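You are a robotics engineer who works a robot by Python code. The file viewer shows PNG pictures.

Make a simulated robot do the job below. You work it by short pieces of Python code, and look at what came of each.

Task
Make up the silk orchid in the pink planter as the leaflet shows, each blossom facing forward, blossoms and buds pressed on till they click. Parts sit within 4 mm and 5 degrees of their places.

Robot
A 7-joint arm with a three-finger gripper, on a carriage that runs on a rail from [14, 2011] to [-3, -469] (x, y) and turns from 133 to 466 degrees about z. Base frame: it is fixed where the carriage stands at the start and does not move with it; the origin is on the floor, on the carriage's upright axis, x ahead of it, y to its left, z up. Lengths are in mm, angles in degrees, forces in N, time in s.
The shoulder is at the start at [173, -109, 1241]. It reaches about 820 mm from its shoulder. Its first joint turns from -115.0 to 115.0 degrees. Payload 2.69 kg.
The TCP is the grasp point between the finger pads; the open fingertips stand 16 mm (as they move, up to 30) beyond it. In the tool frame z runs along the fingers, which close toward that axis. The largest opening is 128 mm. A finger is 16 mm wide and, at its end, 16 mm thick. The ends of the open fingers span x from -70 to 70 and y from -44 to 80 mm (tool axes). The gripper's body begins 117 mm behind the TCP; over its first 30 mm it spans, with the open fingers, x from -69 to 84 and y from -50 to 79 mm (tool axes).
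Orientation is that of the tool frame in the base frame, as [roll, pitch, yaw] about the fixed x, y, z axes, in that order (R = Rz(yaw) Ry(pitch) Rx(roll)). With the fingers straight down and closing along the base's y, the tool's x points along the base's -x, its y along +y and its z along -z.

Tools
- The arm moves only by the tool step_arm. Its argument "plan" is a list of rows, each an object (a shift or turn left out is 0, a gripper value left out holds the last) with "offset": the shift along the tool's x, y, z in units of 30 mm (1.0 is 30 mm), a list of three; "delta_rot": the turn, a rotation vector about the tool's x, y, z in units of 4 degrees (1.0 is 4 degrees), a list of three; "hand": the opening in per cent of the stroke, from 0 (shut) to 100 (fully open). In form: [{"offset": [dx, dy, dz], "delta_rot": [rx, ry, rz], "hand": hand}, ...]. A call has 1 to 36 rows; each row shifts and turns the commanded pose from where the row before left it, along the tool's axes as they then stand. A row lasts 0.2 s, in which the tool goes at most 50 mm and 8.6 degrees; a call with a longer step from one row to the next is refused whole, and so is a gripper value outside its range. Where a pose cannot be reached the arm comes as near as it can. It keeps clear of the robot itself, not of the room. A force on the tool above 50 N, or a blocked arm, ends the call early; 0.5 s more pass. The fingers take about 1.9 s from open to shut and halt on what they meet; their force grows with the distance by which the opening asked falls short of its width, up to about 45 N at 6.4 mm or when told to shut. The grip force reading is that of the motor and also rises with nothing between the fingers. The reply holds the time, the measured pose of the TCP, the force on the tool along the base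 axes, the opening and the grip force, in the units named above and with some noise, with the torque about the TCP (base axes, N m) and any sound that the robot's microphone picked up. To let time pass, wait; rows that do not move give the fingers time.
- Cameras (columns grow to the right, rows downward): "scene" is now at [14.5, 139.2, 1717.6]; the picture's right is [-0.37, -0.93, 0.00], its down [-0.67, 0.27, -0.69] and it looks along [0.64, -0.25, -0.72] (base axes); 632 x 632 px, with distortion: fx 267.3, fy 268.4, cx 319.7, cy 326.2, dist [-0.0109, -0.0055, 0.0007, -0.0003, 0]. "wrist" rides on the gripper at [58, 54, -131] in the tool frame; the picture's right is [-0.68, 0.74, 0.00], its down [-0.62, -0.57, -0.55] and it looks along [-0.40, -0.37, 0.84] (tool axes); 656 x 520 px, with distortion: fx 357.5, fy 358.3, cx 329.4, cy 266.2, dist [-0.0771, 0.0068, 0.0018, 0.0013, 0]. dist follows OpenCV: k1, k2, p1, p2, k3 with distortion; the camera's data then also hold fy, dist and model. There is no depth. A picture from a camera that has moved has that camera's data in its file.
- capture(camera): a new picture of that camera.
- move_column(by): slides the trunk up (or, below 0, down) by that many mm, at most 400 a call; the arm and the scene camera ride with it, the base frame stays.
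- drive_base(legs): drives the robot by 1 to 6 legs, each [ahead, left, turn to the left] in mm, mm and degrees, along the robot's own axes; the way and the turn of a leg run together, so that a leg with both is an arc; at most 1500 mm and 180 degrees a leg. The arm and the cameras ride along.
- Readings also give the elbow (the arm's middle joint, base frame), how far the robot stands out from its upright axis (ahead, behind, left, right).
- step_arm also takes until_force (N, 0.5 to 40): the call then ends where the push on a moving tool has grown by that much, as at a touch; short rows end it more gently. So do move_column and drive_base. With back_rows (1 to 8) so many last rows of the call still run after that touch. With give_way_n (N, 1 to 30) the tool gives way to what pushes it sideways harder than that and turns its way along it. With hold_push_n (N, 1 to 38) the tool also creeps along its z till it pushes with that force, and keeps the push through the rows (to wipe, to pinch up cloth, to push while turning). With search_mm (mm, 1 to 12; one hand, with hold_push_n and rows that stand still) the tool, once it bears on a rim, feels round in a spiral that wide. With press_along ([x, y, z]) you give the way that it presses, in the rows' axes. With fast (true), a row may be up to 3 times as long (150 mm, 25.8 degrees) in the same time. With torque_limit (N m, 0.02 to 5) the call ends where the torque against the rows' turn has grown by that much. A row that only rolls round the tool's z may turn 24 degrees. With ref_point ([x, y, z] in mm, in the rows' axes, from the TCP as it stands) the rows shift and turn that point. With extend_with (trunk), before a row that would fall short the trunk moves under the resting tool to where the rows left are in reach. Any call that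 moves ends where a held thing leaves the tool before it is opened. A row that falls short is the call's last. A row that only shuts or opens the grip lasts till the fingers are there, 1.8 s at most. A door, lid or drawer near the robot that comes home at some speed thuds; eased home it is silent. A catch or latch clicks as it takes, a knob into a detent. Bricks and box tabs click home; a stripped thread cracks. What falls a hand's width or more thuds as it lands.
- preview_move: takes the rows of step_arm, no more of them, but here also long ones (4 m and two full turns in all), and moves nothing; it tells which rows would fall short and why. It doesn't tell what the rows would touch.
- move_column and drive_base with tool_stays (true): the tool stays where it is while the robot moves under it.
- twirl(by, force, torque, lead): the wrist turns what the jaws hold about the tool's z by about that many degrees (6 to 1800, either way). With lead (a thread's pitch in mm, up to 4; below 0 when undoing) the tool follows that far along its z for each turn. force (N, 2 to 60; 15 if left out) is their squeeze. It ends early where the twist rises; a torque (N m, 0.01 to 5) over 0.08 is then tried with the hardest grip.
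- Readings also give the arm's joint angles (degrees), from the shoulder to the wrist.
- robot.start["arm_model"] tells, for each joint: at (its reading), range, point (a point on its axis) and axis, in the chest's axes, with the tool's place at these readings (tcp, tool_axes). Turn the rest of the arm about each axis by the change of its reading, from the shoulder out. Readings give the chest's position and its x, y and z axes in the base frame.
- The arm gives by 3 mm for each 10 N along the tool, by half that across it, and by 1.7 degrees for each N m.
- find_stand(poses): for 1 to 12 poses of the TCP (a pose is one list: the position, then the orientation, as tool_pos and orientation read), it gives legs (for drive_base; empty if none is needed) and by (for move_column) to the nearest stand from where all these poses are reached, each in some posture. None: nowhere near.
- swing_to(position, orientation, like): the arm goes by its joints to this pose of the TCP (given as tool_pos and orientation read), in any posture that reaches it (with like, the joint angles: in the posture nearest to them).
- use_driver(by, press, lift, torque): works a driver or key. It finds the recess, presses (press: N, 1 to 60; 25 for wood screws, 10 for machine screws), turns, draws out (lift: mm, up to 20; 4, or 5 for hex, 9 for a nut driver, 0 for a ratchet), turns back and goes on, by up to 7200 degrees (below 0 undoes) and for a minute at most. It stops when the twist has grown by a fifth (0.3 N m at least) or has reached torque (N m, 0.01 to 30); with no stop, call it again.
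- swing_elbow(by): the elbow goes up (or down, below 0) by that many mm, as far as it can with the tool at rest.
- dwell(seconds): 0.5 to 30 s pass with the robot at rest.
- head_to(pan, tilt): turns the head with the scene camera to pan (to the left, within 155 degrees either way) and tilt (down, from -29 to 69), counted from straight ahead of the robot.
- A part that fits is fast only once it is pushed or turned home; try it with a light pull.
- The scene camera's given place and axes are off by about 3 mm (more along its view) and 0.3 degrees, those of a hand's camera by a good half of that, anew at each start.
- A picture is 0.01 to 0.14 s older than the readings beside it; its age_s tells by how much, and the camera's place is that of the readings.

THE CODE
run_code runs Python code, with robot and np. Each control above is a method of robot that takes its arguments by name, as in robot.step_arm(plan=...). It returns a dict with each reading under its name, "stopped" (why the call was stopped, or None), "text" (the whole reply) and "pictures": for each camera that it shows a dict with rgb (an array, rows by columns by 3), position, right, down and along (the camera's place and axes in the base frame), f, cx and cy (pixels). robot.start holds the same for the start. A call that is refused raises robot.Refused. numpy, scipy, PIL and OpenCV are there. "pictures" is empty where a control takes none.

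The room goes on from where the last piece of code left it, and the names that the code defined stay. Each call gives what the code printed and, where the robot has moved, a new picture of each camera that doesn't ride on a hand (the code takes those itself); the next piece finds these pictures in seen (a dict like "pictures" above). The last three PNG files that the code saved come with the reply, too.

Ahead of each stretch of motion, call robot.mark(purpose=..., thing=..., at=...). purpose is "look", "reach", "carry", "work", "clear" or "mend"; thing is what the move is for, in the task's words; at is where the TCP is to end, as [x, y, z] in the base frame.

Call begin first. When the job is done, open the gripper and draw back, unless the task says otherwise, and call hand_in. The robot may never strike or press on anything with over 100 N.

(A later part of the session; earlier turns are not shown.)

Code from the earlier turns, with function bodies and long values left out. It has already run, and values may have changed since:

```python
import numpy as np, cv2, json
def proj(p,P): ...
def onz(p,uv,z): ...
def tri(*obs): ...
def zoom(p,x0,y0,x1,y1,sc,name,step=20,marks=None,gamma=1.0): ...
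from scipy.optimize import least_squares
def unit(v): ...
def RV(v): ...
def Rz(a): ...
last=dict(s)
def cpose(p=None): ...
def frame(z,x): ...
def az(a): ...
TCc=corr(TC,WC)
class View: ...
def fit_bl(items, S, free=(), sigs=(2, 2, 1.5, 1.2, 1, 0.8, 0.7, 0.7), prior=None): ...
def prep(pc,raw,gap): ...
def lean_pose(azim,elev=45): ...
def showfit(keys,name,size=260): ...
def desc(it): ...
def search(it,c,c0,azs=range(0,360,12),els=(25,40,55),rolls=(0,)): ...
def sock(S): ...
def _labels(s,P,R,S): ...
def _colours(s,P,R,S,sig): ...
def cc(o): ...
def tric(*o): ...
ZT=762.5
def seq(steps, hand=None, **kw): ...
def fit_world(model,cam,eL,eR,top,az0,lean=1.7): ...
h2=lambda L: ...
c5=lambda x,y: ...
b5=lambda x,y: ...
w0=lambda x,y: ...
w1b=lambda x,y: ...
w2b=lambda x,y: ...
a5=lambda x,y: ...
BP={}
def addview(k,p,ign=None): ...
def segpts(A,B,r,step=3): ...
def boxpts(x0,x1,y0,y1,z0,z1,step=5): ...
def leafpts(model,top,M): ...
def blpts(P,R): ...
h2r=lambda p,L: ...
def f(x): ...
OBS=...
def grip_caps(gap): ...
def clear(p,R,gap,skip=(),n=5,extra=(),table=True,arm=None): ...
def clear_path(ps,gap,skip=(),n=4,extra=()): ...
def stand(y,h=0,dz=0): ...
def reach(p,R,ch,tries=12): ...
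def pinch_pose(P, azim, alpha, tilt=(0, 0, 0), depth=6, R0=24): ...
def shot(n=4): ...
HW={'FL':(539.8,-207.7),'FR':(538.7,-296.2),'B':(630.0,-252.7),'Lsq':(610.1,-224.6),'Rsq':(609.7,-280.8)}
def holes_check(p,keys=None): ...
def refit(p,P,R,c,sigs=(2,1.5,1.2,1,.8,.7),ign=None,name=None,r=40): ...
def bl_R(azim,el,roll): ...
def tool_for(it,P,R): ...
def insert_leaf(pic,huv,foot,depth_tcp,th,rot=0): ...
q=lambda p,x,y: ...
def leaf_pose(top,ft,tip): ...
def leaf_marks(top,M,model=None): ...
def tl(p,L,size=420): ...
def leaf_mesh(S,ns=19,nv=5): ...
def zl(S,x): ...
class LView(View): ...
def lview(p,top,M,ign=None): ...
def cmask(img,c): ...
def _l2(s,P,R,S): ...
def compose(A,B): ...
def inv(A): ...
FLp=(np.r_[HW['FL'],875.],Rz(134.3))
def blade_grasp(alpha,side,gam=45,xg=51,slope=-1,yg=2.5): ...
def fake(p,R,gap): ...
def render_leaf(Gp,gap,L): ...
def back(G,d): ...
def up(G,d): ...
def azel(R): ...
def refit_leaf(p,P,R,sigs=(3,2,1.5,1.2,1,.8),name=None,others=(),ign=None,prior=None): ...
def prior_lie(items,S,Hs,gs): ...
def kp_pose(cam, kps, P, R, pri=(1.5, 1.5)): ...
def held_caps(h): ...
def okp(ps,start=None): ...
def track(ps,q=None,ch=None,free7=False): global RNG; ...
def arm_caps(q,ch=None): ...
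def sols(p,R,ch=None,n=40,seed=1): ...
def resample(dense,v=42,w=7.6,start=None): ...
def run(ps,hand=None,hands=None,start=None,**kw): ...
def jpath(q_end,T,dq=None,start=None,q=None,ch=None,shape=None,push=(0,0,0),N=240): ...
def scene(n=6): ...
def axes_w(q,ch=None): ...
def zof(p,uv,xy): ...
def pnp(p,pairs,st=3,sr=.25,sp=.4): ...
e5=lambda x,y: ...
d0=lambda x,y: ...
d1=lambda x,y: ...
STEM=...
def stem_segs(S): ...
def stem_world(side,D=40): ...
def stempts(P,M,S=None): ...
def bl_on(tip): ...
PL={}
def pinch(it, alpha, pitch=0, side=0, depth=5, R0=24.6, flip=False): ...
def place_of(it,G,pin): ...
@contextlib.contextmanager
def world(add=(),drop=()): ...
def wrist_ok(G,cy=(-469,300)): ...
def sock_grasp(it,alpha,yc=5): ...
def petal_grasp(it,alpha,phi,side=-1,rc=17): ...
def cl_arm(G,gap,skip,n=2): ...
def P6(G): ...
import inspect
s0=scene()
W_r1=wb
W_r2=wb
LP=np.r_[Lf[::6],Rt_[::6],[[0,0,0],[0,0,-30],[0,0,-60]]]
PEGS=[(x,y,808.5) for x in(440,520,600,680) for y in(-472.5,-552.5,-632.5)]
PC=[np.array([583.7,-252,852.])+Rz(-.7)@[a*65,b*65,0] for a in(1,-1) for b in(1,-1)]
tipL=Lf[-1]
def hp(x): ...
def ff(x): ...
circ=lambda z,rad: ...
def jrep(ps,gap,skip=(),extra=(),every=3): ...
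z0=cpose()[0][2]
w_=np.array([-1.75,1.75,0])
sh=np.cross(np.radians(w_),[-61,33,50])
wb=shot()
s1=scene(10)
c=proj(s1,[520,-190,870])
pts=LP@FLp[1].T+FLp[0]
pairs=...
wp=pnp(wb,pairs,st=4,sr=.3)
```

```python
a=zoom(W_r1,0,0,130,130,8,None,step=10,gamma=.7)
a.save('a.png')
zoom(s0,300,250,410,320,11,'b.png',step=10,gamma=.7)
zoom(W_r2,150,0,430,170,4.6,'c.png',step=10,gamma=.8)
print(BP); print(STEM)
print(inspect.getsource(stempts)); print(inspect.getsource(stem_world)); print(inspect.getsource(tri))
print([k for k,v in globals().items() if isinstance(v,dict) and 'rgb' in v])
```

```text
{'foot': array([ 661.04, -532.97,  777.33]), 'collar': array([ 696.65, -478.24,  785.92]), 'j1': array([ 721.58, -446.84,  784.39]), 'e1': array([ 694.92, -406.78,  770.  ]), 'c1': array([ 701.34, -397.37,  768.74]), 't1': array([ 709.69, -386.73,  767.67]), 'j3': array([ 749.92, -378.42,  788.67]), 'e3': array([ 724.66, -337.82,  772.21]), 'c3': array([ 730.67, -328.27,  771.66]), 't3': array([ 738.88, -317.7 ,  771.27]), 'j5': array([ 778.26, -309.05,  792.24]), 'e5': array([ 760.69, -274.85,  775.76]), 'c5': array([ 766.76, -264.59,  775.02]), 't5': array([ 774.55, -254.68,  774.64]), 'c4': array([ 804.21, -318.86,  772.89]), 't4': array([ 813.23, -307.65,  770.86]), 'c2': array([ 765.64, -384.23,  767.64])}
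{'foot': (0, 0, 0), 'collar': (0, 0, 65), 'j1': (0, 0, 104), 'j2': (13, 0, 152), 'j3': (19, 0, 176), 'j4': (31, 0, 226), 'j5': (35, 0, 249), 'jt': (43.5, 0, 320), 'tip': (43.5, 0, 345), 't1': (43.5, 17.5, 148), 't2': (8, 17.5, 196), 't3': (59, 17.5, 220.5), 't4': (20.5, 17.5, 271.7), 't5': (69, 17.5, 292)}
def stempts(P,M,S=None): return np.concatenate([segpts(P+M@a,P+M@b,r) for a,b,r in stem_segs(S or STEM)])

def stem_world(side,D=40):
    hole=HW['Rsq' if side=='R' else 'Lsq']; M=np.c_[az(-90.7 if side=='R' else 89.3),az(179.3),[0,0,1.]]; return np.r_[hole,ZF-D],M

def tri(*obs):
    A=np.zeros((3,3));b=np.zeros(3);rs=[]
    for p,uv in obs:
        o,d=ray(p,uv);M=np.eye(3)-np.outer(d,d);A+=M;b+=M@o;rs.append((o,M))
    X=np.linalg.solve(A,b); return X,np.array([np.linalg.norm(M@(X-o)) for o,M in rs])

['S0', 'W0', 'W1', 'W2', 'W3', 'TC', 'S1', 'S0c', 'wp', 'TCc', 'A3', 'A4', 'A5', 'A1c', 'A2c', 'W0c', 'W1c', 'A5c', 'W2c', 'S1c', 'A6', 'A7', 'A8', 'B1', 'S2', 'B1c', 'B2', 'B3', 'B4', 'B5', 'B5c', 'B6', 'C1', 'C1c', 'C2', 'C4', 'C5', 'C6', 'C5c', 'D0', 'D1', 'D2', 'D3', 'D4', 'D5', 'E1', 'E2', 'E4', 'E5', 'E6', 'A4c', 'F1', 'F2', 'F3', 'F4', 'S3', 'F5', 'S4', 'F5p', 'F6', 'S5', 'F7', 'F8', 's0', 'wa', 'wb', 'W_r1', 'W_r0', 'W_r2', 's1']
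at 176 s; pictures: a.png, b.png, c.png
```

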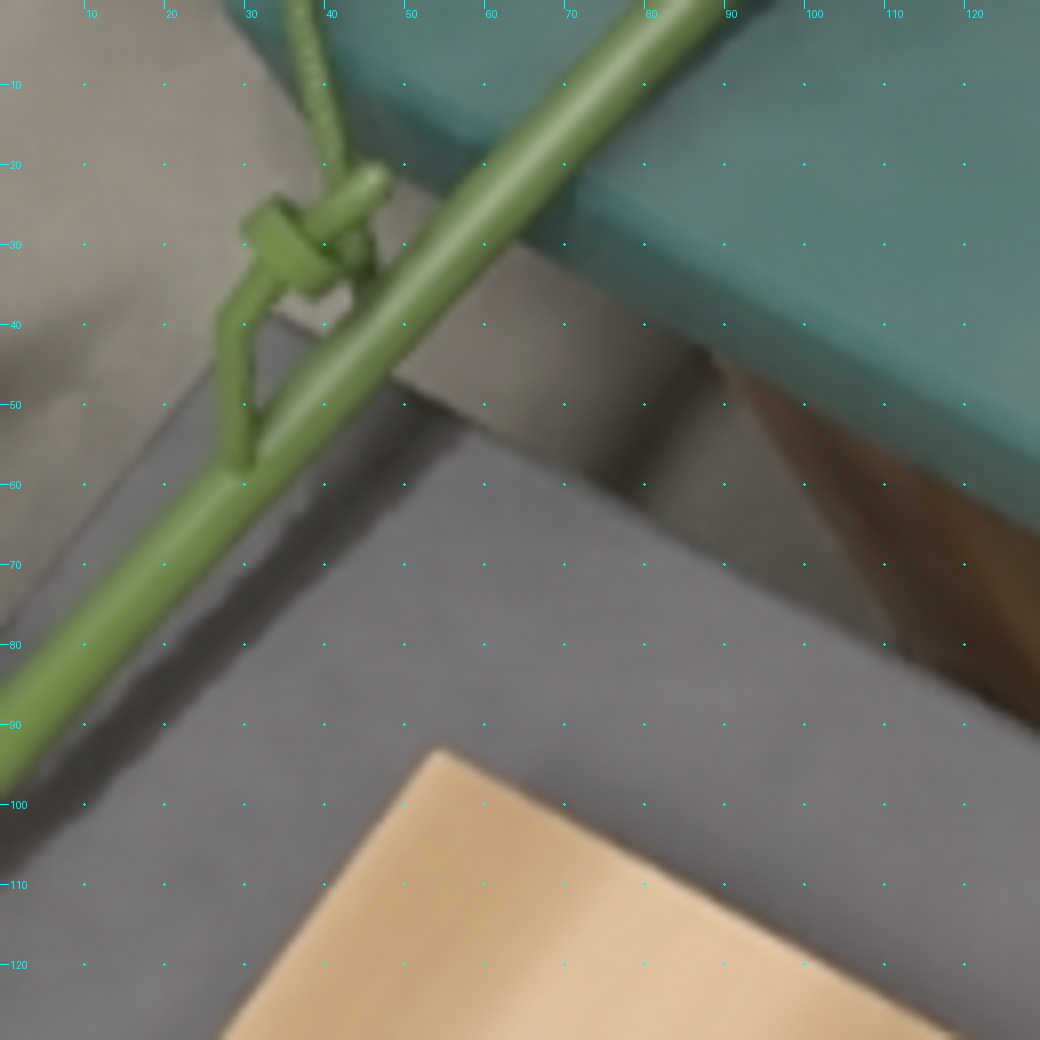

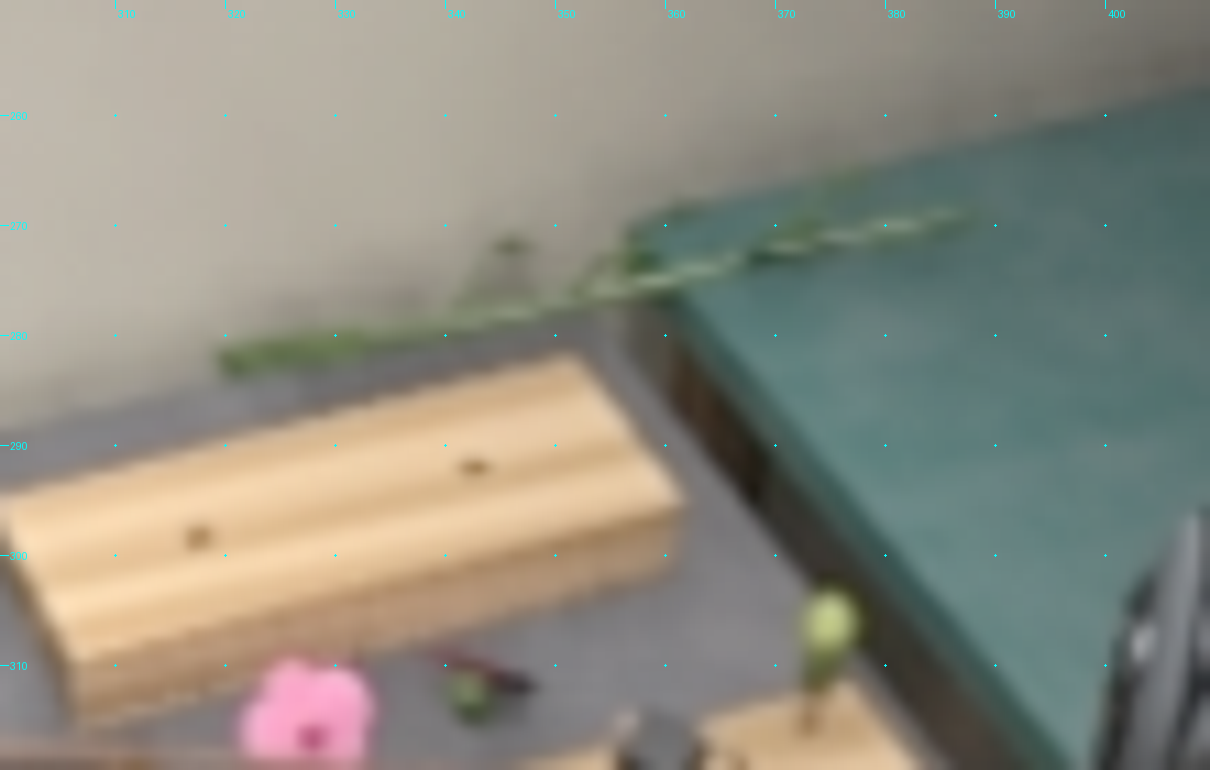

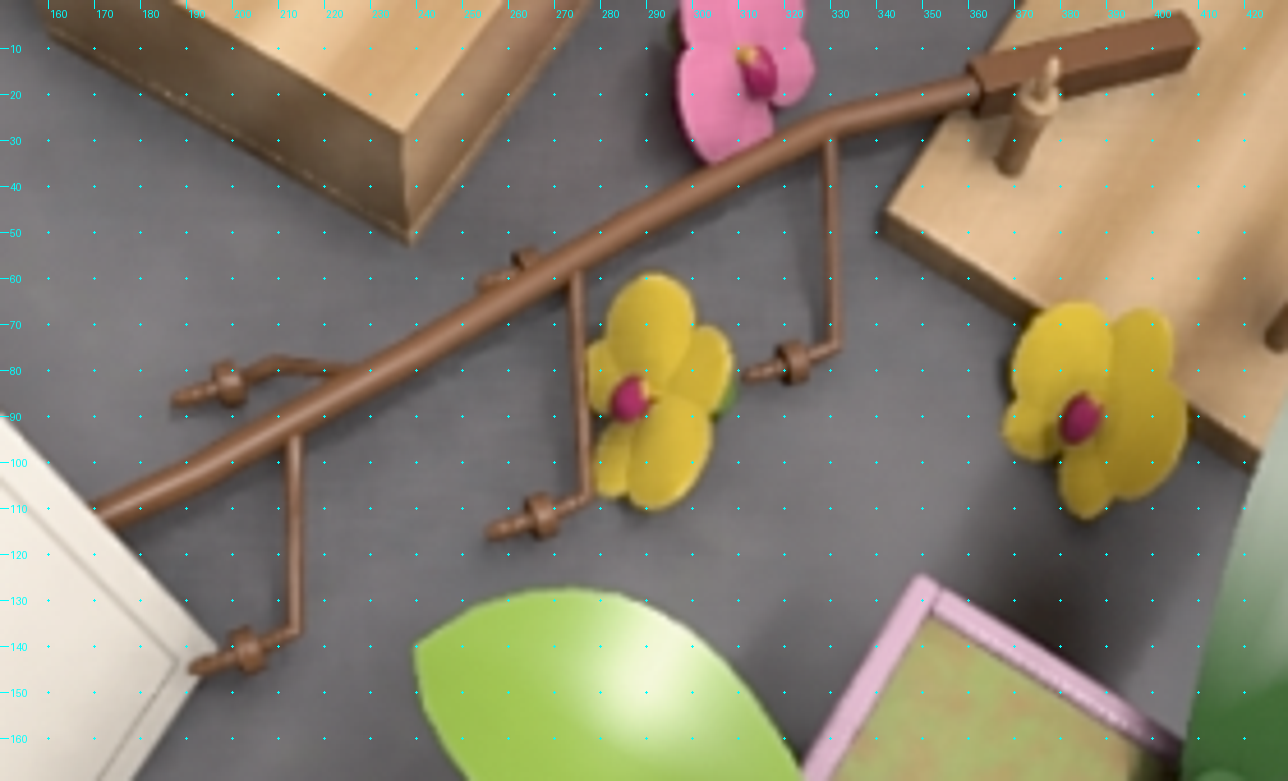

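```python
print(last['stands out'],last['trunk travel left (down, up)'],last['head pan, tilt'],last['robot x, y, heading'])
print(robot.start['stands out'])
zoom(s0,220,230,632,632,3,'a.png',step=20,gamma=.6)
for k in['S0c','S1c','S2','S3','S4','S5','s0','s1']: print(k,globals()[k]['position'],globals()[k]['along'])
print(onz(s0,(357,271),820),onz(s0,(580,532),820))
```

```text
[508.0, 218.0, 2086.0, 817.0] [-725.0, 265.0] [-21.6, 46.4] [1.5, 139.8, 0.5]
[428.0, 219.0, 2222.0, 680.0]
S0c [  16.86  139.91 1716.4 ] [ 0.64 -0.25 -0.73]
S1c [  16.66  139.81 1715.9 ] [ 0.64 -0.25 -0.73]
S2 [  14.2  139.  1715. ] [ 0.64 -0.25 -0.72]
S3 [  15.16 -125.19 1566.5 ] [ 0.64 -0.25 -0.73]
S4 [  14.86 -125.09 1566.5 ] [ 0.64 -0.25 -0.73]
S5 [  15.06 -125.19 1566.4 ] [ 0.64 -0.25 -0.73]
s0 [  14.76 -124.99 1566.4 ] [ 0.64 -0.25 -0.73]
s1 [  16.86  276.73 1562.6 ] [ 0.64 -0.25 -0.73]
[ 931.97 -684.03  820.  ] [-146.61 -697.14  820.  ]
at 176 s; pictures: a.png
```

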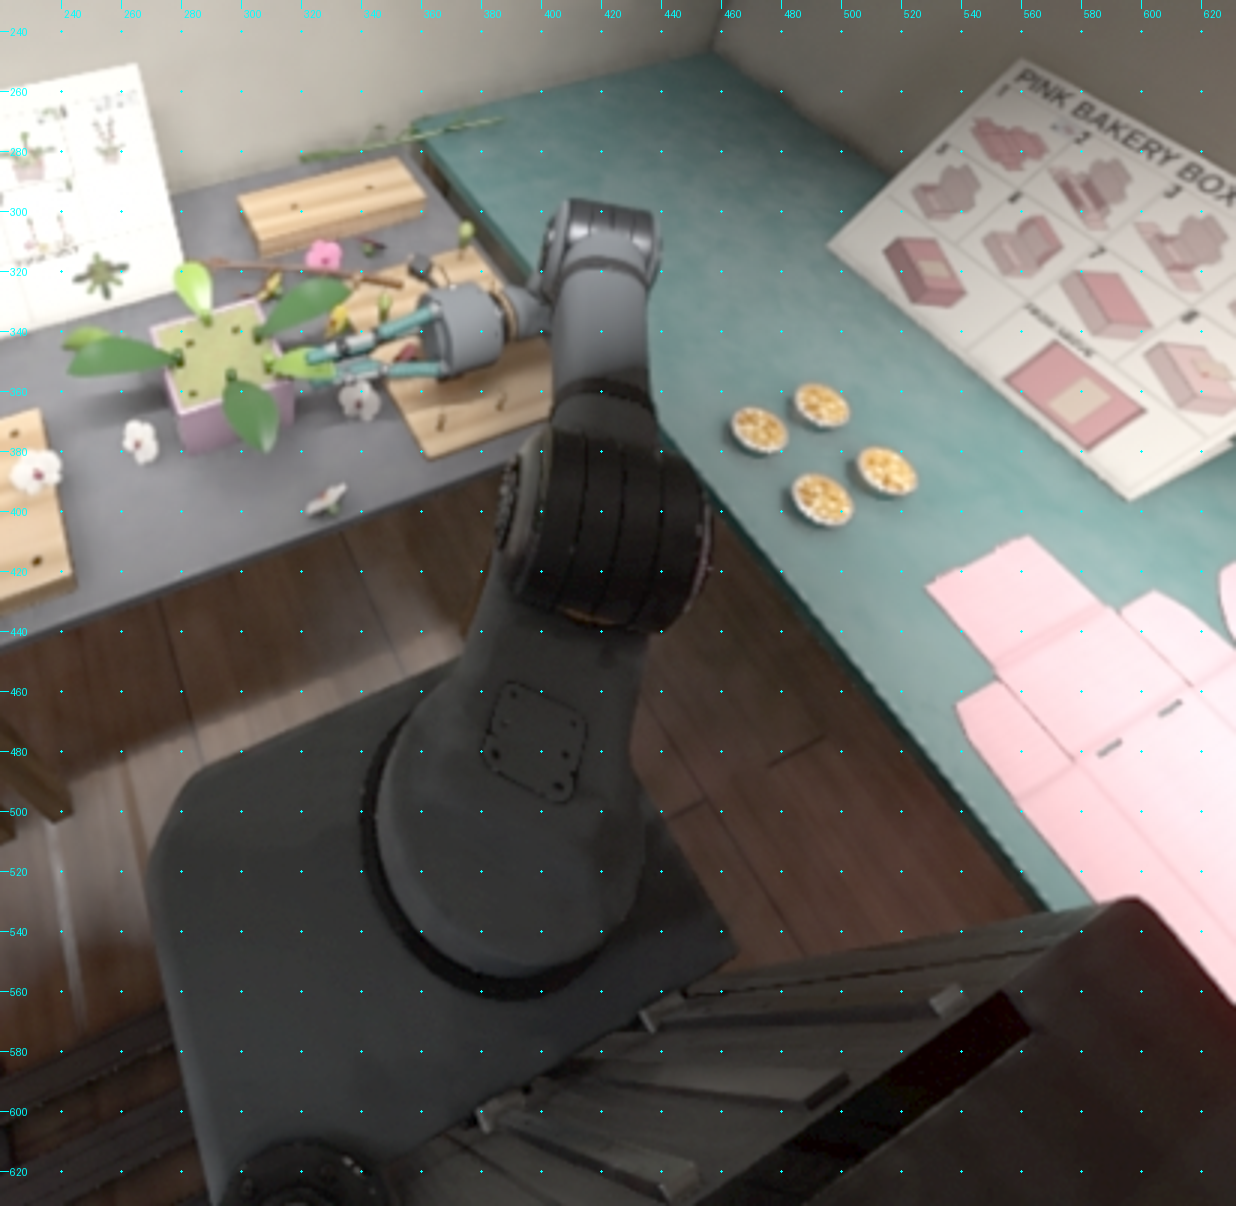

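```python
BPa=np.array(list(BP.values()))
zoom(W_r1,0,310,200,500,6,'a.png',step=10,gamma=.7,marks=proj(W_r1,np.r_[BPa,PEGS]))
zoom(W_r1,200,170,500,510,3.6,'b.png',step=10,gamma=.8,marks=proj(W_r1,np.r_[BPa,PEGS]))
print(W_r1['position'],W_r2['position'])
```

```text
[ 636.31 -560.33 1130.68] [ 642.1  -152.84 1130.38]
at 176 s; pictures: a.png, b.png
```

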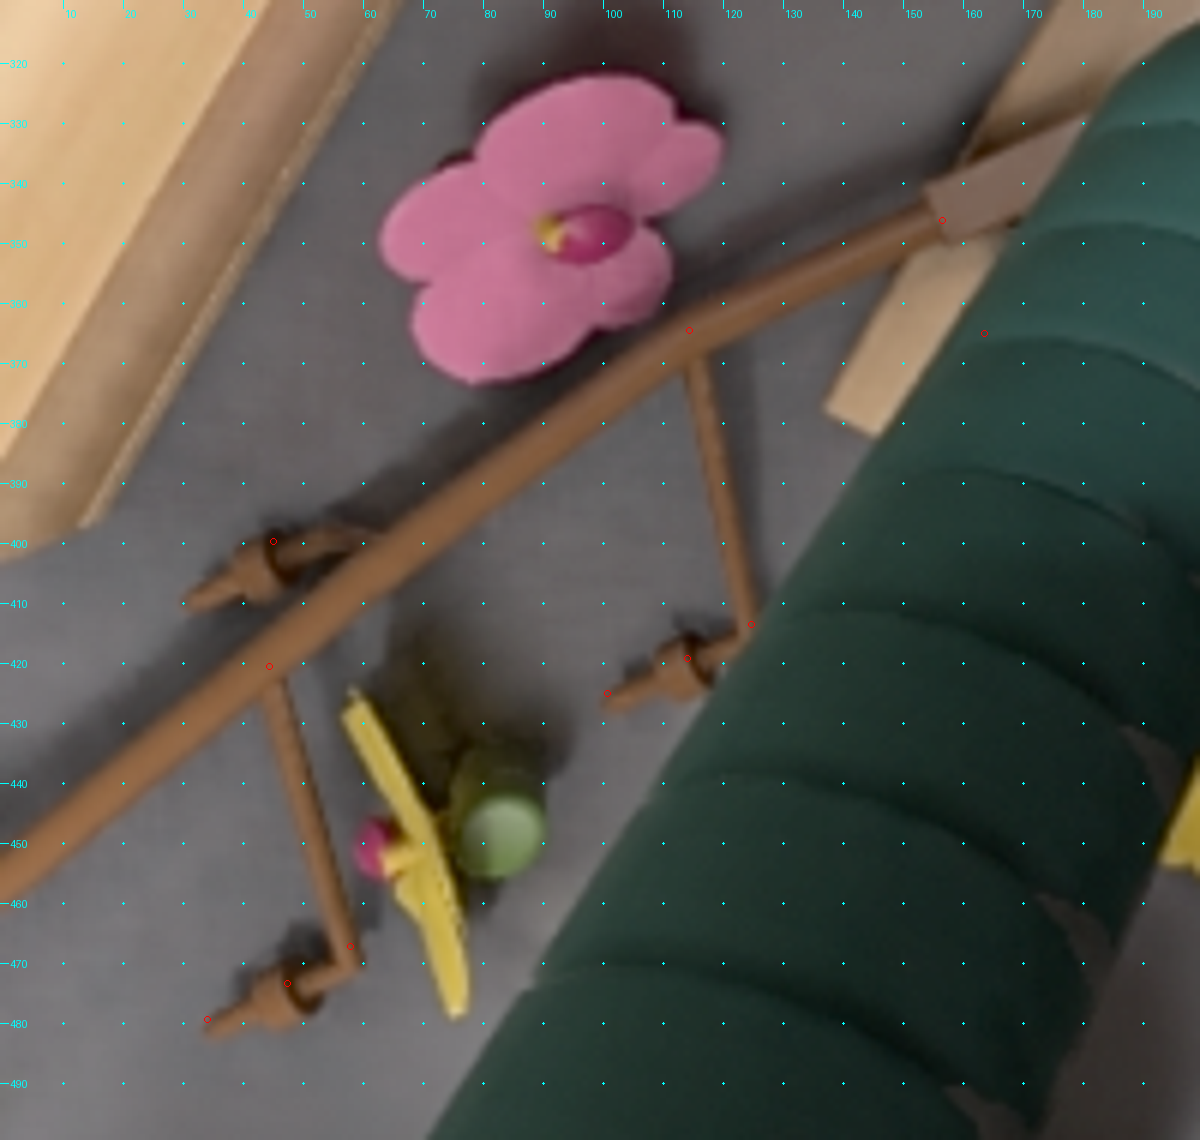

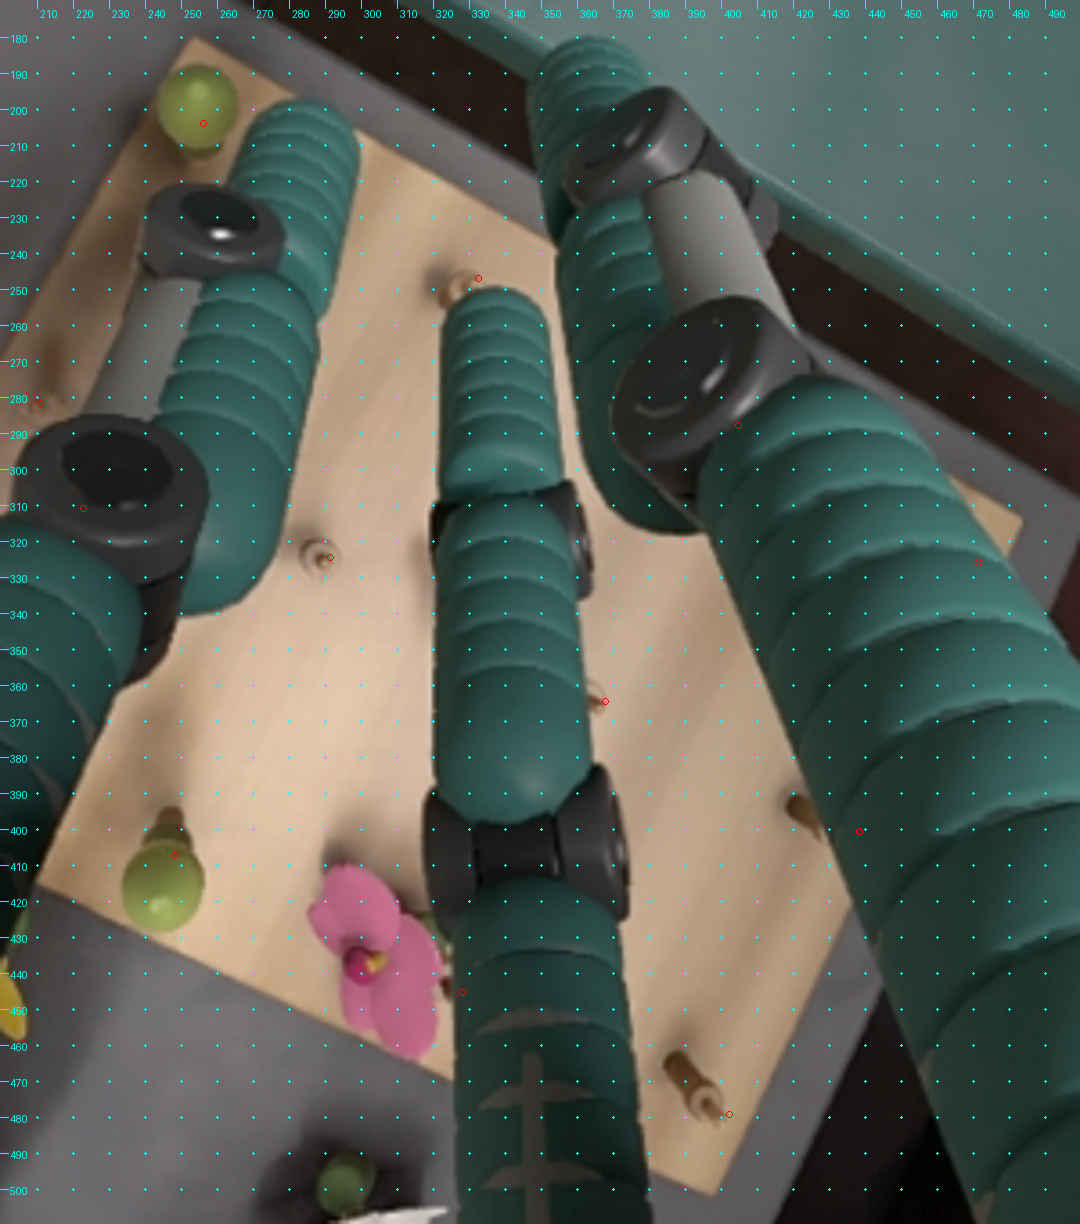

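```python
R1p=pnp(W_r1,[((600,-552.5,808.5),(289.6,324.8)),((440,-472.5,808.5),(399.8,480)),((520,-552.5,808.5),(366,365.5)),((680,-552.5,808.5),(208.5,282.5)),((440,-472.5,775),(387,464.5)),((440,-552.5,775),(421,392.5)),((600,-472.5,775),(247,396))],st=3,sr=.3)
R2p=pnp(W_r2,[((440,-472.5,808.5),(555,136)),((440,-552.5,808.5),(574.3,85.7)),((440,-632.5,808.5),(592.7,39.7)),((520,-552.5,808.5),(523,46.3)),((680,-472.5,808.5),(378.3,12.8)),((680,-472.5,775),(369,35.5)),((440,-472.5,775),(534,148)),([*HW['Lsq'],850.3],(336.7,241)),(PC[1]+[-.7,.7,-.7],(349.8,125.5))],st=3,sr=.3)
o2=dict(collar=(361.5,18.4),j1=(330,27.3),e1=(331.2,74.9),c1=(321.7,78),t1=(310.8,81.5),j3=(274.3,56.5),e3=(276.9,107.3),c3=(266.9,111.2),t3=(255.2,115.8),c2=(264,57),t2=(253.4,61.7))
o1=dict(collar=(155.3,345),j1=(114.3,365),e1=(124.3,416),c1=(113,420.7),t1=(100,427),j3=(43.5,420.5),e3=(58.2,469.7),c3=(46.7,475.3),t3=(33,481.5),c2=(43.7,403.7),t2=(30,410.3))
BQ={}
for k in o1:
    X,e=tri((R1p,o1[k]),(R2p,o2[k])); BQ[k]=X; print(k,X,e.round(1),X-BP[k] if k in BP else '')
```

```text
pnp [-0.75 -1.55  0.1   0.07  0.08  0.18] res px [-0.1  0.3 -0.   0.  -0.2 -0.3  0.3 -0.5  0.4 -0.4  0.   0.2 -0.2  1.1] sd [1.31 1.41 0.98]
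pnp [ 2.13 -2.73 -1.35 -0.25  0.56 -0.13] res px [ 0.   0.1  0.2 -0.5 -1.4  0.2  0.3 -0.1  0.6  1.2  0.3  0.  -0.1 -0.7 -0.2  0.2 -0.4 -0.2] sd [0.83 0.7  1.4 ]
collar [ 696.88 -479.06  783.37] [0.3 0.3] [ 0.23 -0.81 -2.54]
j1 [ 720.19 -446.78  782.94] [0.1 0.1] [-1.39  0.06 -1.44]
e1 [ 692.93 -405.5   769.97] [0.4 0.4] [-1.99  1.29 -0.03]
c1 [ 700.09 -396.63  768.91] [0.3 0.3] [-1.26  0.74  0.17]
t1 [ 707.95 -386.06  768.56] [0.5 0.5] [-1.74  0.66  0.89]
j3 [ 750.04 -377.58  786.43] [0.4 0.4] [ 0.12  0.84 -2.24]
e3 [ 722.3  -336.8   772.54] [0.8 0.8] [-2.36  1.02  0.33]
c3 [ 729.01 -327.4   772.19] [0.7 0.7] [-1.67  0.87  0.53]
t3 [ 737.   -316.55  771.77] [0.3 0.3] [-1.88  1.15  0.51]
c2 [ 763.59 -381.71  769.13] [0.9 0.9] [-2.05  2.52  1.5 ]
t2 [ 770.9  -370.68  768.86] [0.2 0.2]
at 176 s; pictures: none, as the robot has not moved
```

```python
o2.update(foot=(407.5,7.5),j5=(213.6,90.4),e5=(213.4,136.7),c5=(203.2,140.8),t5=(190.8,145.2),e4=(209.9,78.2),c4=(199.3,82.5),t4=(186.9,86.9))
o1.update(e2=(54.5,399.3))
def stem_model(m):
    # m: h1,dh,F,elbow,col, out of j3,j5, tips (out,h) x5, rise of twig
    S=dict(foot=(0,0,0),collar=(0,0,m[0]))
    hj=[m[1],m[2],m[3],m[4],m[5]]; oj=[m[6],m[7],m[8],m[9],m[10]]
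    for i in range(5):
        k=str(i+1); S['j'+k]=(oj[i],0,hj[i]); t=np.array([m[11+i],m[21],m[16+i]]); S['t'+k]=t; S['c'+k]=t-[0,0,m[22]]; S['e'+k]=t-[0,0,m[23]]
    S['jt']=(m[24],0,m[25]-25); S['tip']=(m[24],0,m[25])
    return {k:np.array(v,float) for k,v in S.items()}
m0=np.array([65,104,152,176,226,249,0,13,19,31,35,43.5,8,59,20.5,69,148,196,220.5,271.7,292,17.5,13.5,25,43.5,345.])
ms=np.array([3,5,6,5,6,5,1,3,4,3,4,5,5,5,5,5,5,5,5,5,5,3,2,3,.5,.5])
u_=unit(BP['collar']-BP['foot']); f_=unit(np.array([0,0,-1.])+u_*u_[2]); Mb0=np.c_[np.cross(u_,f_),f_,u_]
def ff(x):
    S=stem_model(x[6:]); M=RV(x[3:6])@Mb0; P=BP['foot']+x[:3]; r=[]
    for cam,o in((R1p,o1),(R2p,o2)):
        for k,uv in o.items(): r+=list((proj(cam,P+M@S[k])-uv).ravel()/.5)
    for k,v in BP.items(): r+=list((P+M@S[k]-v)/2.5)
    return np.r_[r,(x[6:]-m0)/ms]
rr=least_squares(ff,np.r_[np.zeros(6),m0],loss='soft_l1'); mB=rr.x[6:]; SB=stem_model(mB); MB=RV(rr.x[3:6])@Mb0; PB=BP['foot']+rr.x[:3]
print(np.abs(rr.fun).max(),PB,MB); print({k:v.round(1).tolist() for k,v in SB.items()})
```

```text
2.783752142612286 [ 659.02 -531.2   780.73] [[-0.81 -0.02  0.59]
 [ 0.59  0.05  0.81]
 [ 0.05 -1.    0.03]]
{'foot': [0.0, 0.0, 0.0], 'collar': [0.0, 0.0, 64.6], 'j1': [0.4, 0.0, 104.2], 't1': [45.6, 17.5, 145.4], 'c1': [45.6, 17.5, 132.3], 'e1': [45.6, 17.5, 121.1], 'j2': [13.0, 0.0, 152.0], 't2': [3.6, 17.5, 195.2], 'c2': [3.6, 17.5, 182.1], 'e2': [3.6, 17.5, 170.9], 'j3': [17.3, 0.0, 177.7], 't3': [63.0, 17.5, 218.6], 'c3': [63.0, 17.5, 205.5], 'e3': [63.0, 17.5, 194.3], 'j4': [31.0, 0.0, 226.0], 't4': [8.2, 17.5, 270.5], 'c4': [8.2, 17.5, 257.4], 'e4': [8.2, 17.5, 246.2], 'j5': [33.3, 0.0, 250.3], 't5': [69.8, 17.5, 291.5], 'c5': [69.8, 17.5, 278.3], 'e5': [69.8, 17.5, 267.2], 'jt': [43.5, 0.0, 320.0], 'tip':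 [43.5, 0.0, 345.0]}
at 176 s; pictures: none, as the robot has not moved
```

```python
print(proj(s0,[[840,-444,803],[839,-565,803],[679.6,-632.6,831]]),proj(R1p,[839,-565,803]))
s0p=pnp(s0,[((840,-444,803),(317.5,298.3)),((839,-565,803),(342.5,292)),((679.6,-632.6,831),(375,306))],st=3,sr=.2)
print('teal corner',tri((s0p,(356.5,271)),(R1p,(26,0))))
og1=dict(j2=(30,58.5),e2=(28,39),c2=(35.5,30.5),t2=(47,21),j3=(46,38))
ogs=dict(foot=(319.7,282.4),collar=(332,280.7),j1=(340.5,279),c1=(346,272),j2=(352,276.3),c2=(357.3,272.7),c3=(361.5,268.7),c4=(373,269.7),tip=(387.5,269))
u_=unit(np.array([957,-569,778.])-[985,-514,765]); f_=unit(np.array([0,0,1.])-u_*u_[2]); Mg0=np.c_[np.cross(f_,u_),f_,u_]; Pg0=np.array([985,-514,768.])
def linedist(cam,A,B,uv):
    a,b=proj(cam,np.array([A,B])); d=unit(b-a); return float((np.array(uv)-a)@[-d[1],d[0]])
def ff(x):
    S=SB; M=RV(x[3:6])@Mg0; P=Pg0+x[:3]; r=[]; W_=lambda k:P+M@S[k]
    for cam,o,sg in((R1p,og1,1.5),(s0p,ogs,.6)):
        for k,uv in o.items(): r+=list((proj(cam,W_(k))-uv).ravel()/sg)
    r+=[linedist(R1p,W_('j1'),W_('j2'),(0,92)),linedist(R1p,W_('j3'),W_('j4'),(84,0)),linedist(R1p,W_('j3'),W_('e3'),(37,0)),(P[2]-768)/1.5]
    return np.array(r)
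rr=least_squares(ff,np.zeros(6),loss='soft_l1'); MG=RV(rr.x[3:6])@Mg0; PG=Pg0+rr.x[:3]; print(rr.fun.round(1),PG,MG)
GW={k:PG+MG@v for k,v in SB.items()}; print({k:v.round(0).tolist() for k,v in GW.items()})
zoom(R1p,0,0,130,130,7,'a.png',step=10,gamma=.7,marks=proj(R1p,np.array(list(GW.values()))))
zoom(s0p,300,250,410,320,11,'b.png',step=10,gamma=.7,marks=proj(s0p,np.array(list(GW.values()))))
```

```text
[[317.13 297.96]
 [342.44 291.44]
 [374.6  305.44]] [ 57.12 181.87]
pnp [ 0.69  0.25  0.44 -0.02 -0.06  0.04] res px [-0.1  0.1  0.2 -0.1 -0.1 -0.1] sd [2.74 2.53 2.7 ]
teal corner (array([ 977.28, -704.23,  790.41]), array([3.04, 3.04]))
[-1.7  0.9 -0.1 -0.6  1.3 -0.4  1.3 -0.5  0.9  1.2 -1.1  0.1  0.2 -0.5 -0.4  0.1 -0.  -0.2 -2.8  0.7 -2.1 -0.  -0.7 -0.4 -1.3  0.1  6.1 -1.2  0.2
  0.3 -0.4 -0.1] [ 983.91 -509.11  767.9 ] [[ 0.82  0.4  -0.42]
 [-0.48  0.06 -0.88]
 [-0.32  0.92  0.24]]
{'foot': [984.0, -509.0, 768.0], 'collar': [957.0, -566.0, 783.0], 'j1': [941.0, -601.0, 793.0], 't1': [967.0, -657.0, 804.0], 'c1': [973.0, -646.0, 801.0], 'e1': [977.0, -636.0, 798.0], 'j2': [931.0, -648.0, 800.0], 't2': [912.0, -681.0, 830.0], 'c2': [918.0, -669.0, 826.0], 'e2': [922.0, -660.0, 824.0], 'j3': [924.0, -673.0, 805.0], 't3': [951.0, -730.0, 816.0], 'c3': [956.0, -718.0, 813.0], 'e3': [961.0, -708.0, 810.0], 'j4': [915.0, -722.0, 812.0], 't4': [884.0, -749.0, 846.0], 'c4': [890.0, -737.0, 843.0], 'e4': [895.0, -728.0, 840.0], 'j5': [906.0, -744.0, 817.0], 't5': [926.0, -797.0, 831.0], 'c5': [931.0, -785.0, 828.0], 'e5': [936.0, -776.0, 825.0], 'jt': [885.0, -810.0, 830.0], 'tip': [875.0, -832.0, 836.0]}
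at 176 s; pictures: a.png, b.png
```

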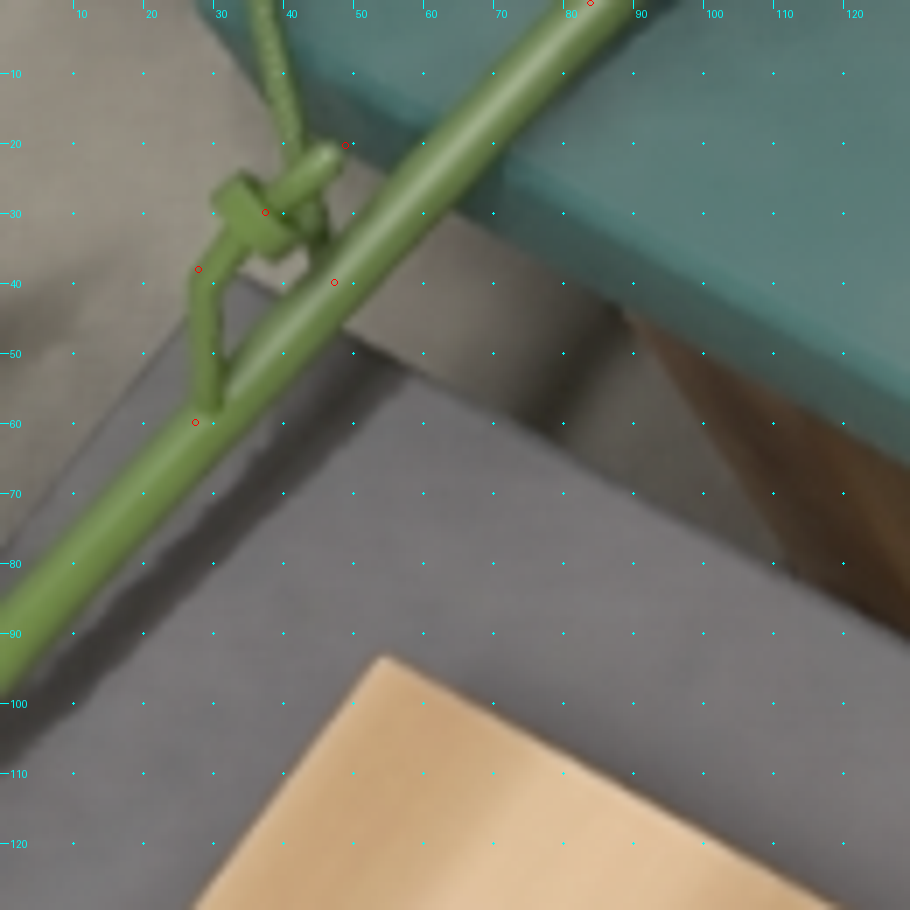

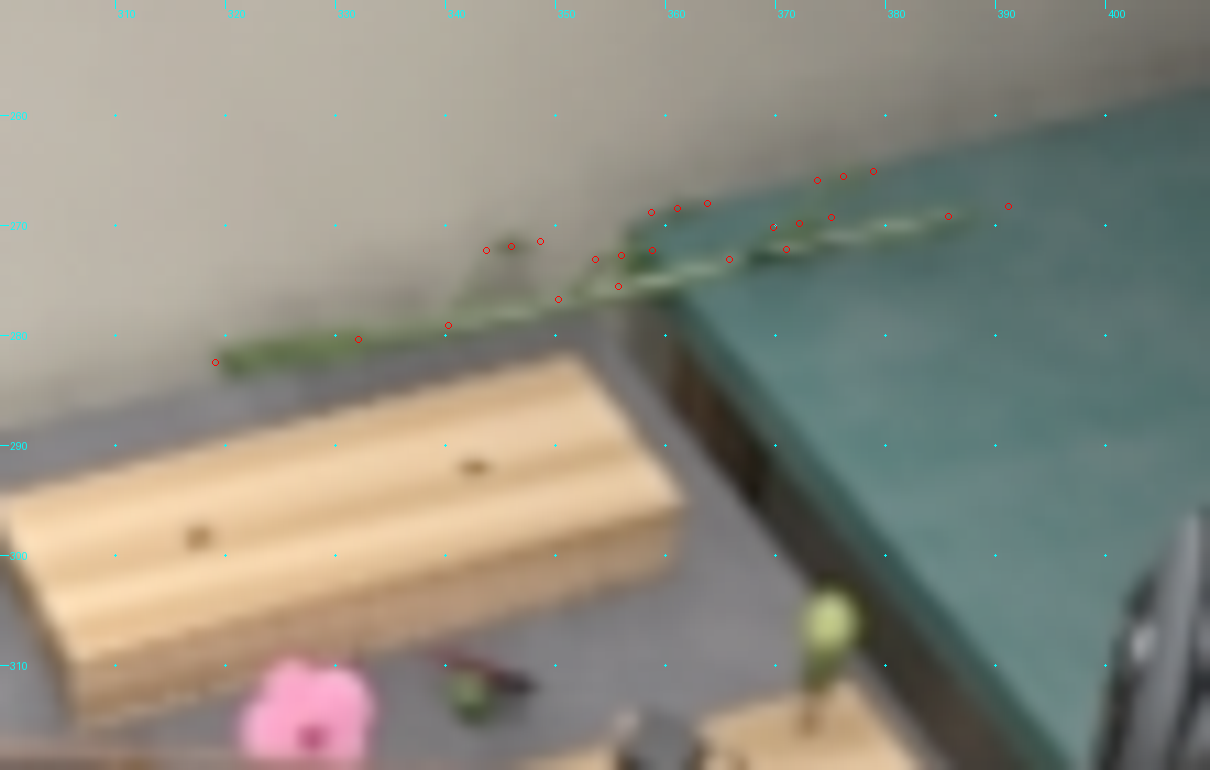

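```python
def boxpts(x0,x1,y0,y1,z0,z1,st=6):
    xs=np.linspace(x0,x1,max(2,int((x1-x0)/st)+1));ys=np.linspace(y0,y1,max(2,int((y1-y0)/st)+1));zs=np.linspace(z0,z1,max(2,int((z1-z0)/st)+1))
    G=np.array(np.meshgrid(xs,ys,zs,indexing='ij')).reshape(3,-1).T
    m=(G[:,0]==x0)|(G[:,0]==x1)|(G[:,1]==y0)|(G[:,1]==y1)|(G[:,2]==z1); G=G[m]; return np.c_[G,np.zeros(len(G))]
print(onz(R1p,(26,0),797),onz(R1p,(340,172),797),onz(R1p,(655,377),797),onz(R1p,(33,38),ZT),onz(R1p,(0,78),ZT),onz(R1p,(501,310),ZT))
OBS['teal']=boxpts(500,982,-900,-704,780,800,8)
Wl=np.array([(987,y,z,0) for y in range(-900,-300,8) for z in range(760,1100,10)],float); OBS['wall']=Wl
OBS['leafFL']=PL['leafFL']; OBS.pop('leaf5',None)
def stem_segs2(S,rod=3.5):
    o=[(S['foot']+[0,0,4],S['collar']-[0,0,4],6.5)]; ch=['collar','j1','j2','j3','j4','j5','jt']
    R_=[(S[a],S[b],rod) for a,b in zip(ch,ch[1:])]+[(S['jt'],S['tip'],2.5)]
    for i in '12345': o+=[(S['j'+i],S['e'+i],1.8),(S['e'+i],S['t'+i],1.8),(S['c'+i]-[0,0,1],S['c'+i]+[0,0,1],4.5)]
    return o,R_
def spts(P,M,S,which='all'):
    o,R_=stem_segs2(S); L_={'all':o+R_,'twigs':o,'rod':R_}[which]; return np.concatenate([segpts(P+M@a,P+M@b,r) for a,b,r in L_])
def rod_at(S,h):
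    ch=np.array([S[k] for k in['foot','collar','j1','j2','j3','j4','j5','jt']]); f_=lambda h:np.array([np.interp(h,ch[:,2],ch[:,0]),0,h]); return f_(h),unit(f_(h+13)-f_(h-13))
def rod_grasp(P,M,S,h,phi,tilt,alpha,side,zr=15,dia=7):
    # phi: where the wrist is, from the stem's front toward its outer side; tilt: wrist raised toward the tip
    c,t=rod_at(S,h); d=np.array([np.sin(np.radians(phi))*np.cos(np.radians(tilt)),np.cos(np.radians(phi))*np.cos(np.radians(tilt)),np.sin(np.radians(tilt))])
    c=P+M@c; t=M@t; z=-M@d; n=side*unit(np.cross(t,z)); R=frame(z,n)@frame([0,0,1],az(alpha)).T
    return c-n*((16+dia)/1.5-8-dia/2)-z*zr,R
def only(P4,p,R,gap,extra=()):
    global OBS
    old=dict(OBS); OBS.clear(); OBS['x']=P4
    try: return clear(p,R,gap,table=False,extra=extra)[0]
    finally: OBS.clear(); OBS.update(old)
def uvt(Xt): return proj(TCc,Xt)
PLs,MLs=stem_world('L'); tw=spts(PG,MG,SB,'twigs'); res=[]
for h in(85,128,135,195,200):
  for phi in(-55,-65,-75,-85):
    for tilt in(-10,0,12,24):
      for side in(1,-1):
        for alpha in(90,210,330):
            G=rod_grasp(PG,MG,SB,h,phi,tilt,alpha,side); w_=G[0]-280*G[1][:,2]; rad=np.hypot(w_[0]+3,w_[1]+469)
            if rad>748: continue
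            ct=only(tw,*G,28)[0]
            if ct<0: continue
            c1=clear(*G,28,n=1)[0]
            if c1[0]<0: continue
            Gp=rod_grasp(PLs,MLs,SB,h,phi,tilt,alpha,side); c2=clear(*Gp,28,n=1)[0]
            ft=G[1].T@(PG-G[0]); res.append((h,phi,tilt,side,alpha,round(rad),ct,c1,c2,uvt(ft).round().tolist(),np.round(azel(-G[1][:,2])).tolist()))
for r_ in res: print(r_)
```

```text
[ 974.37 -700.73  797.  ] [ 626.27 -706.04  797.  ] [ 171.4  -697.07  797.  ] [ 974.92 -681.72  762.5 ] [ 976.2  -627.87  762.5 ] [ 383.72 -678.84  762.5 ]
Traceback (most recent call last):
  File "code134", line 42, in <module>
    ft=G[1].T@(PG-G[0]); res.append((h,phi,tilt,side,alpha,round(rad),ct,c1,c2,uvt(ft).round().tolist(),np.round(azel(-G[1][:,2])).tolist()))
                                                                                                                 ~~~~^^^^^^^^^^^^
  File "code72", line 6, in azel
    b=-R[:,2]; return round(np.degrees(np.arctan2(b[1],b[0])),1),round(np.degrees(np.arcsin(b[2])),1)
       ~^^^^^
IndexError: too many indices for array: array is 1-dimensional, but 2 were indexed
at 176 s; pictures: none, as the robot has not moved
```

```python
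print(onz(s0p,(319.7,282.4),768),onz(s0p,(300,289.3),ZT),onz(s0p,(356.5,271),797),onz(s0p,(387.5,269),815))
def ff(x):
    S=stem_model(x[6:]); M=RV(x[3:6])@Mg0; P=Pg0+x[:3]; r=[]; W_=lambda k:P+M@S[k]
    for cam,o,sg in((R1p,og1,1.),(s0p,ogs,.5)):
        for k,uv in o.items(): r+=list((proj(cam,W_(k))-uv).ravel()/sg)
    r+=[linedist(R1p,W_('j1'),W_('j2'),(0,92)),linedist(R1p,W_('j3'),W_('j4'),(84,0)),linedist(R1p,W_('j3'),W_('e3'),(37,0)),(P[2]-768.5)/1.5,max(0,P[0]-972)/2,max(0,W_('e1')[0]-975)/2]
    a,b=W_('j3'),W_('j4'); r+=[(a[2]+(b[2]-a[2])*(-704-a[1])/(b[1]-a[1])-800.5)/3]
    return np.r_[r,(x[6:]-mB)/np.r_[ms[:-2],5,12]]
rr=least_squares(ff,np.r_[np.zeros(6),mB],loss='soft_l1'); MG=RV(rr.x[3:6])@Mg0; PG=Pg0+rr.x[:3]; mG=rr.x[6:]; SG=stem_model(mG); print(rr.fun.round(1),PG,MG,mG-mB)
GW={k:PG+MG@v for k,v in SG.items()}; print({k:v.round(0).tolist() for k,v in GW.items()})
OBS['wall'][:,0]=978; OBS['teal']=boxpts(500,976,-900,-703,778,797,8)
tw=spts(PG,MG,SG,'twigs'); res=[]
for h in(85,128,135,195,200):
  for phi in(-55,-65,-75,-85):
    for tilt in(-10,0,12,24):
      for side in(1,-1):
        for alpha in(90,210,330):
            G=rod_grasp(PG,MG,SG,h,phi,tilt,alpha,side); w_=G[0]-280*G[1][:,2]; rad=np.hypot(w_[0]+3,w_[1]+469)
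            if rad>752: continue
            ct=only(tw,*G,28)[0]
            if ct<0: continue
            c1=clear(*G,28,n=1)[0]
            if c1[0]<0: continue
            Gp=rod_grasp(PLs,MLs,SG,h,phi,tilt,alpha,side); c2=clear(*Gp,28,n=1)[0]
            ft=G[1].T@(PG-G[0]); res.append((h,phi,tilt,side,alpha,round(rad),ct,c1,c2,uvt(ft).round().tolist(),[float(v) for v in azel(G[1])]))
for r_ in res: print(r_)
```

```text
[ 983.27 -512.16  768.  ] [ 975.59 -408.29  762.5 ] [ 965.02 -699.54  797.  ] [ 901.88 -833.23  815.  ]
[ 0.1 -0.4 -0.9 -0.3  0.9 -0.   0.3 -0.   0.1  0.2 -0.8  0.7  0.4 -0.2  0.   0.4  0.2  0.3 -2.3  0.9 -3.2  0.1 -1.2 -0.2 -0.2 -0.3  0.1 -0.2 -0.8
  0.4 -0.5  1.6  2.9  0.3  1.5 -0.5 -0.2  0.2 -0.4  0.1  0.   0.3 -0.1  0.9 -0.3  0.  -0.4 -0.4  0.  -0.2  0.   0.  -0.8 -0.   0.3  0.   0.2 -0.3
 -0.3 -0.1 -1.3] [ 977.79 -507.93  770.89] [[ 0.83  0.41 -0.37]
 [-0.43  0.04 -0.9 ]
 [-0.36  0.91  0.21]] [ -1.53  -0.86   1.06  -2.08   0.85   0.     0.32  -0.33   3.41  -0.97   0.    -2.23  -2.2    0.22  -0.98   0.     0.17  -4.02  -0.07   1.29   0.
   0.53  -0.51  -0.79  -0.32 -15.22]
{'foot': [978.0, -508.0, 771.0], 'collar': [954.0, -565.0, 784.0], 'j1': [940.0, -602.0, 793.0], 't1': [967.0, -657.0, 803.0], 'c1': [971.0, -646.0, 800.0], 'e1': [976.0, -636.0, 798.0], 'j2': [931.0, -652.0, 799.0], 't2': [915.0, -680.0, 827.0], 'c2': [920.0, -669.0, 825.0], 'e2': [924.0, -659.0, 822.0], 'j3': [929.0, -675.0, 801.0], 't3': [956.0, -732.0, 811.0], 'c3': [961.0, -720.0, 808.0], 'e3': [965.0, -710.0, 806.0], 'j4': [918.0, -726.0, 808.0], 't4': [890.0, -756.0, 842.0], 'c4': [894.0, -744.0, 840.0], 'e4': [898.0, -734.0, 837.0], 'j5': [912.0, -748.0, 812.0], 't5': [934.0, -800.0, 824.0], 'c5': [939.0, -789.0, 822.0], 'e5': [943.0, -779.0, 819.0], 'jt': [900.0, -802.0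, 820.0], 'tip': [890.0, -824.0, 825.0]}
(128, -65, 12, 1, 90, 752, 2.3, (2.9, 'block', 'k1_210'), (-6.7, 'leafFR', 'camera'), [134.0, -23.0], [162.0, 47.4])
(128, -65, 12, 1, 210, 752, 2.3, (2.9, 'block', 'k1_330'), (23.9, 'leafR', 'prox90'), [575.0, 192.0], [162.0, 47.4])
(128, -65, 12, 1, 330, 752, 2.3, (2.9, 'block', 'k1_90'), (23.4, 'leafR', 'palm'), [255.0, 368.0], [162.0, 47.4])
(128, -65, 24, 1, 90, 751, 1.6, (2.6, 'block', 'link330'), (28.4, 'leafFR', 'camera'), [172.0, -2.0], [179.7, 47.1])
(128, -65, 24, 1, 210, 751, 1.6, (2.6, 'block', 'link90'), (39.6, 'leafB', 'k1_90'), [537.0, 176.0], [179.7, 47.1])
(128, -65, 24, 1, 330, 751, 1.6, (2.6, 'block', 'link210'), (39.6, 'leafB', 'k1_210'), [263.0, 335.0], [179.7, 47.1])
(135, -65, 12, 1, 90, 752, 5.0, (3.3, 'block', 'link330'), (0.1, 'leafFR', 'camera'), [119.0, -38.0], [162.0, 47.4])
(135, -65, 12, 1, 210, 752, 5.0, (3.3, 'block', 'link90'), (31.0, 'leafR', 'prox90'), [589.0, 189.0], [162.0, 47.4])
(135, -65, 12, 1, 330, 752, 5.0, (3.3, 'block', 'link210'), (30.6, 'leafR', 'palm'), [253.0, 375.0], [162.0, 47.4])
(135, -65, 24, 1, 90, 752, 5.1, (2.1, 'block', 'link330'), (35.3, 'leafFR', 'camera'), [161.0, -14.0], [179.7, 47.1])
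(135, -65, 24, 1, 210, 752, 5.1, (2.1, 'block', 'link90'), (46.2, 'leafB', 'k1_90'), [548.0, 173.0], [179.7, 47.1])
(135, -65, 24, 1, 330, 752, 5.1, (2.1, 'block', 'link210'), (46.2, 'leafB', 'k1_210'), [262.0, 340.0], [179.7, 47.1])
at 176 s; pictures: none, as the robot has not moved
```

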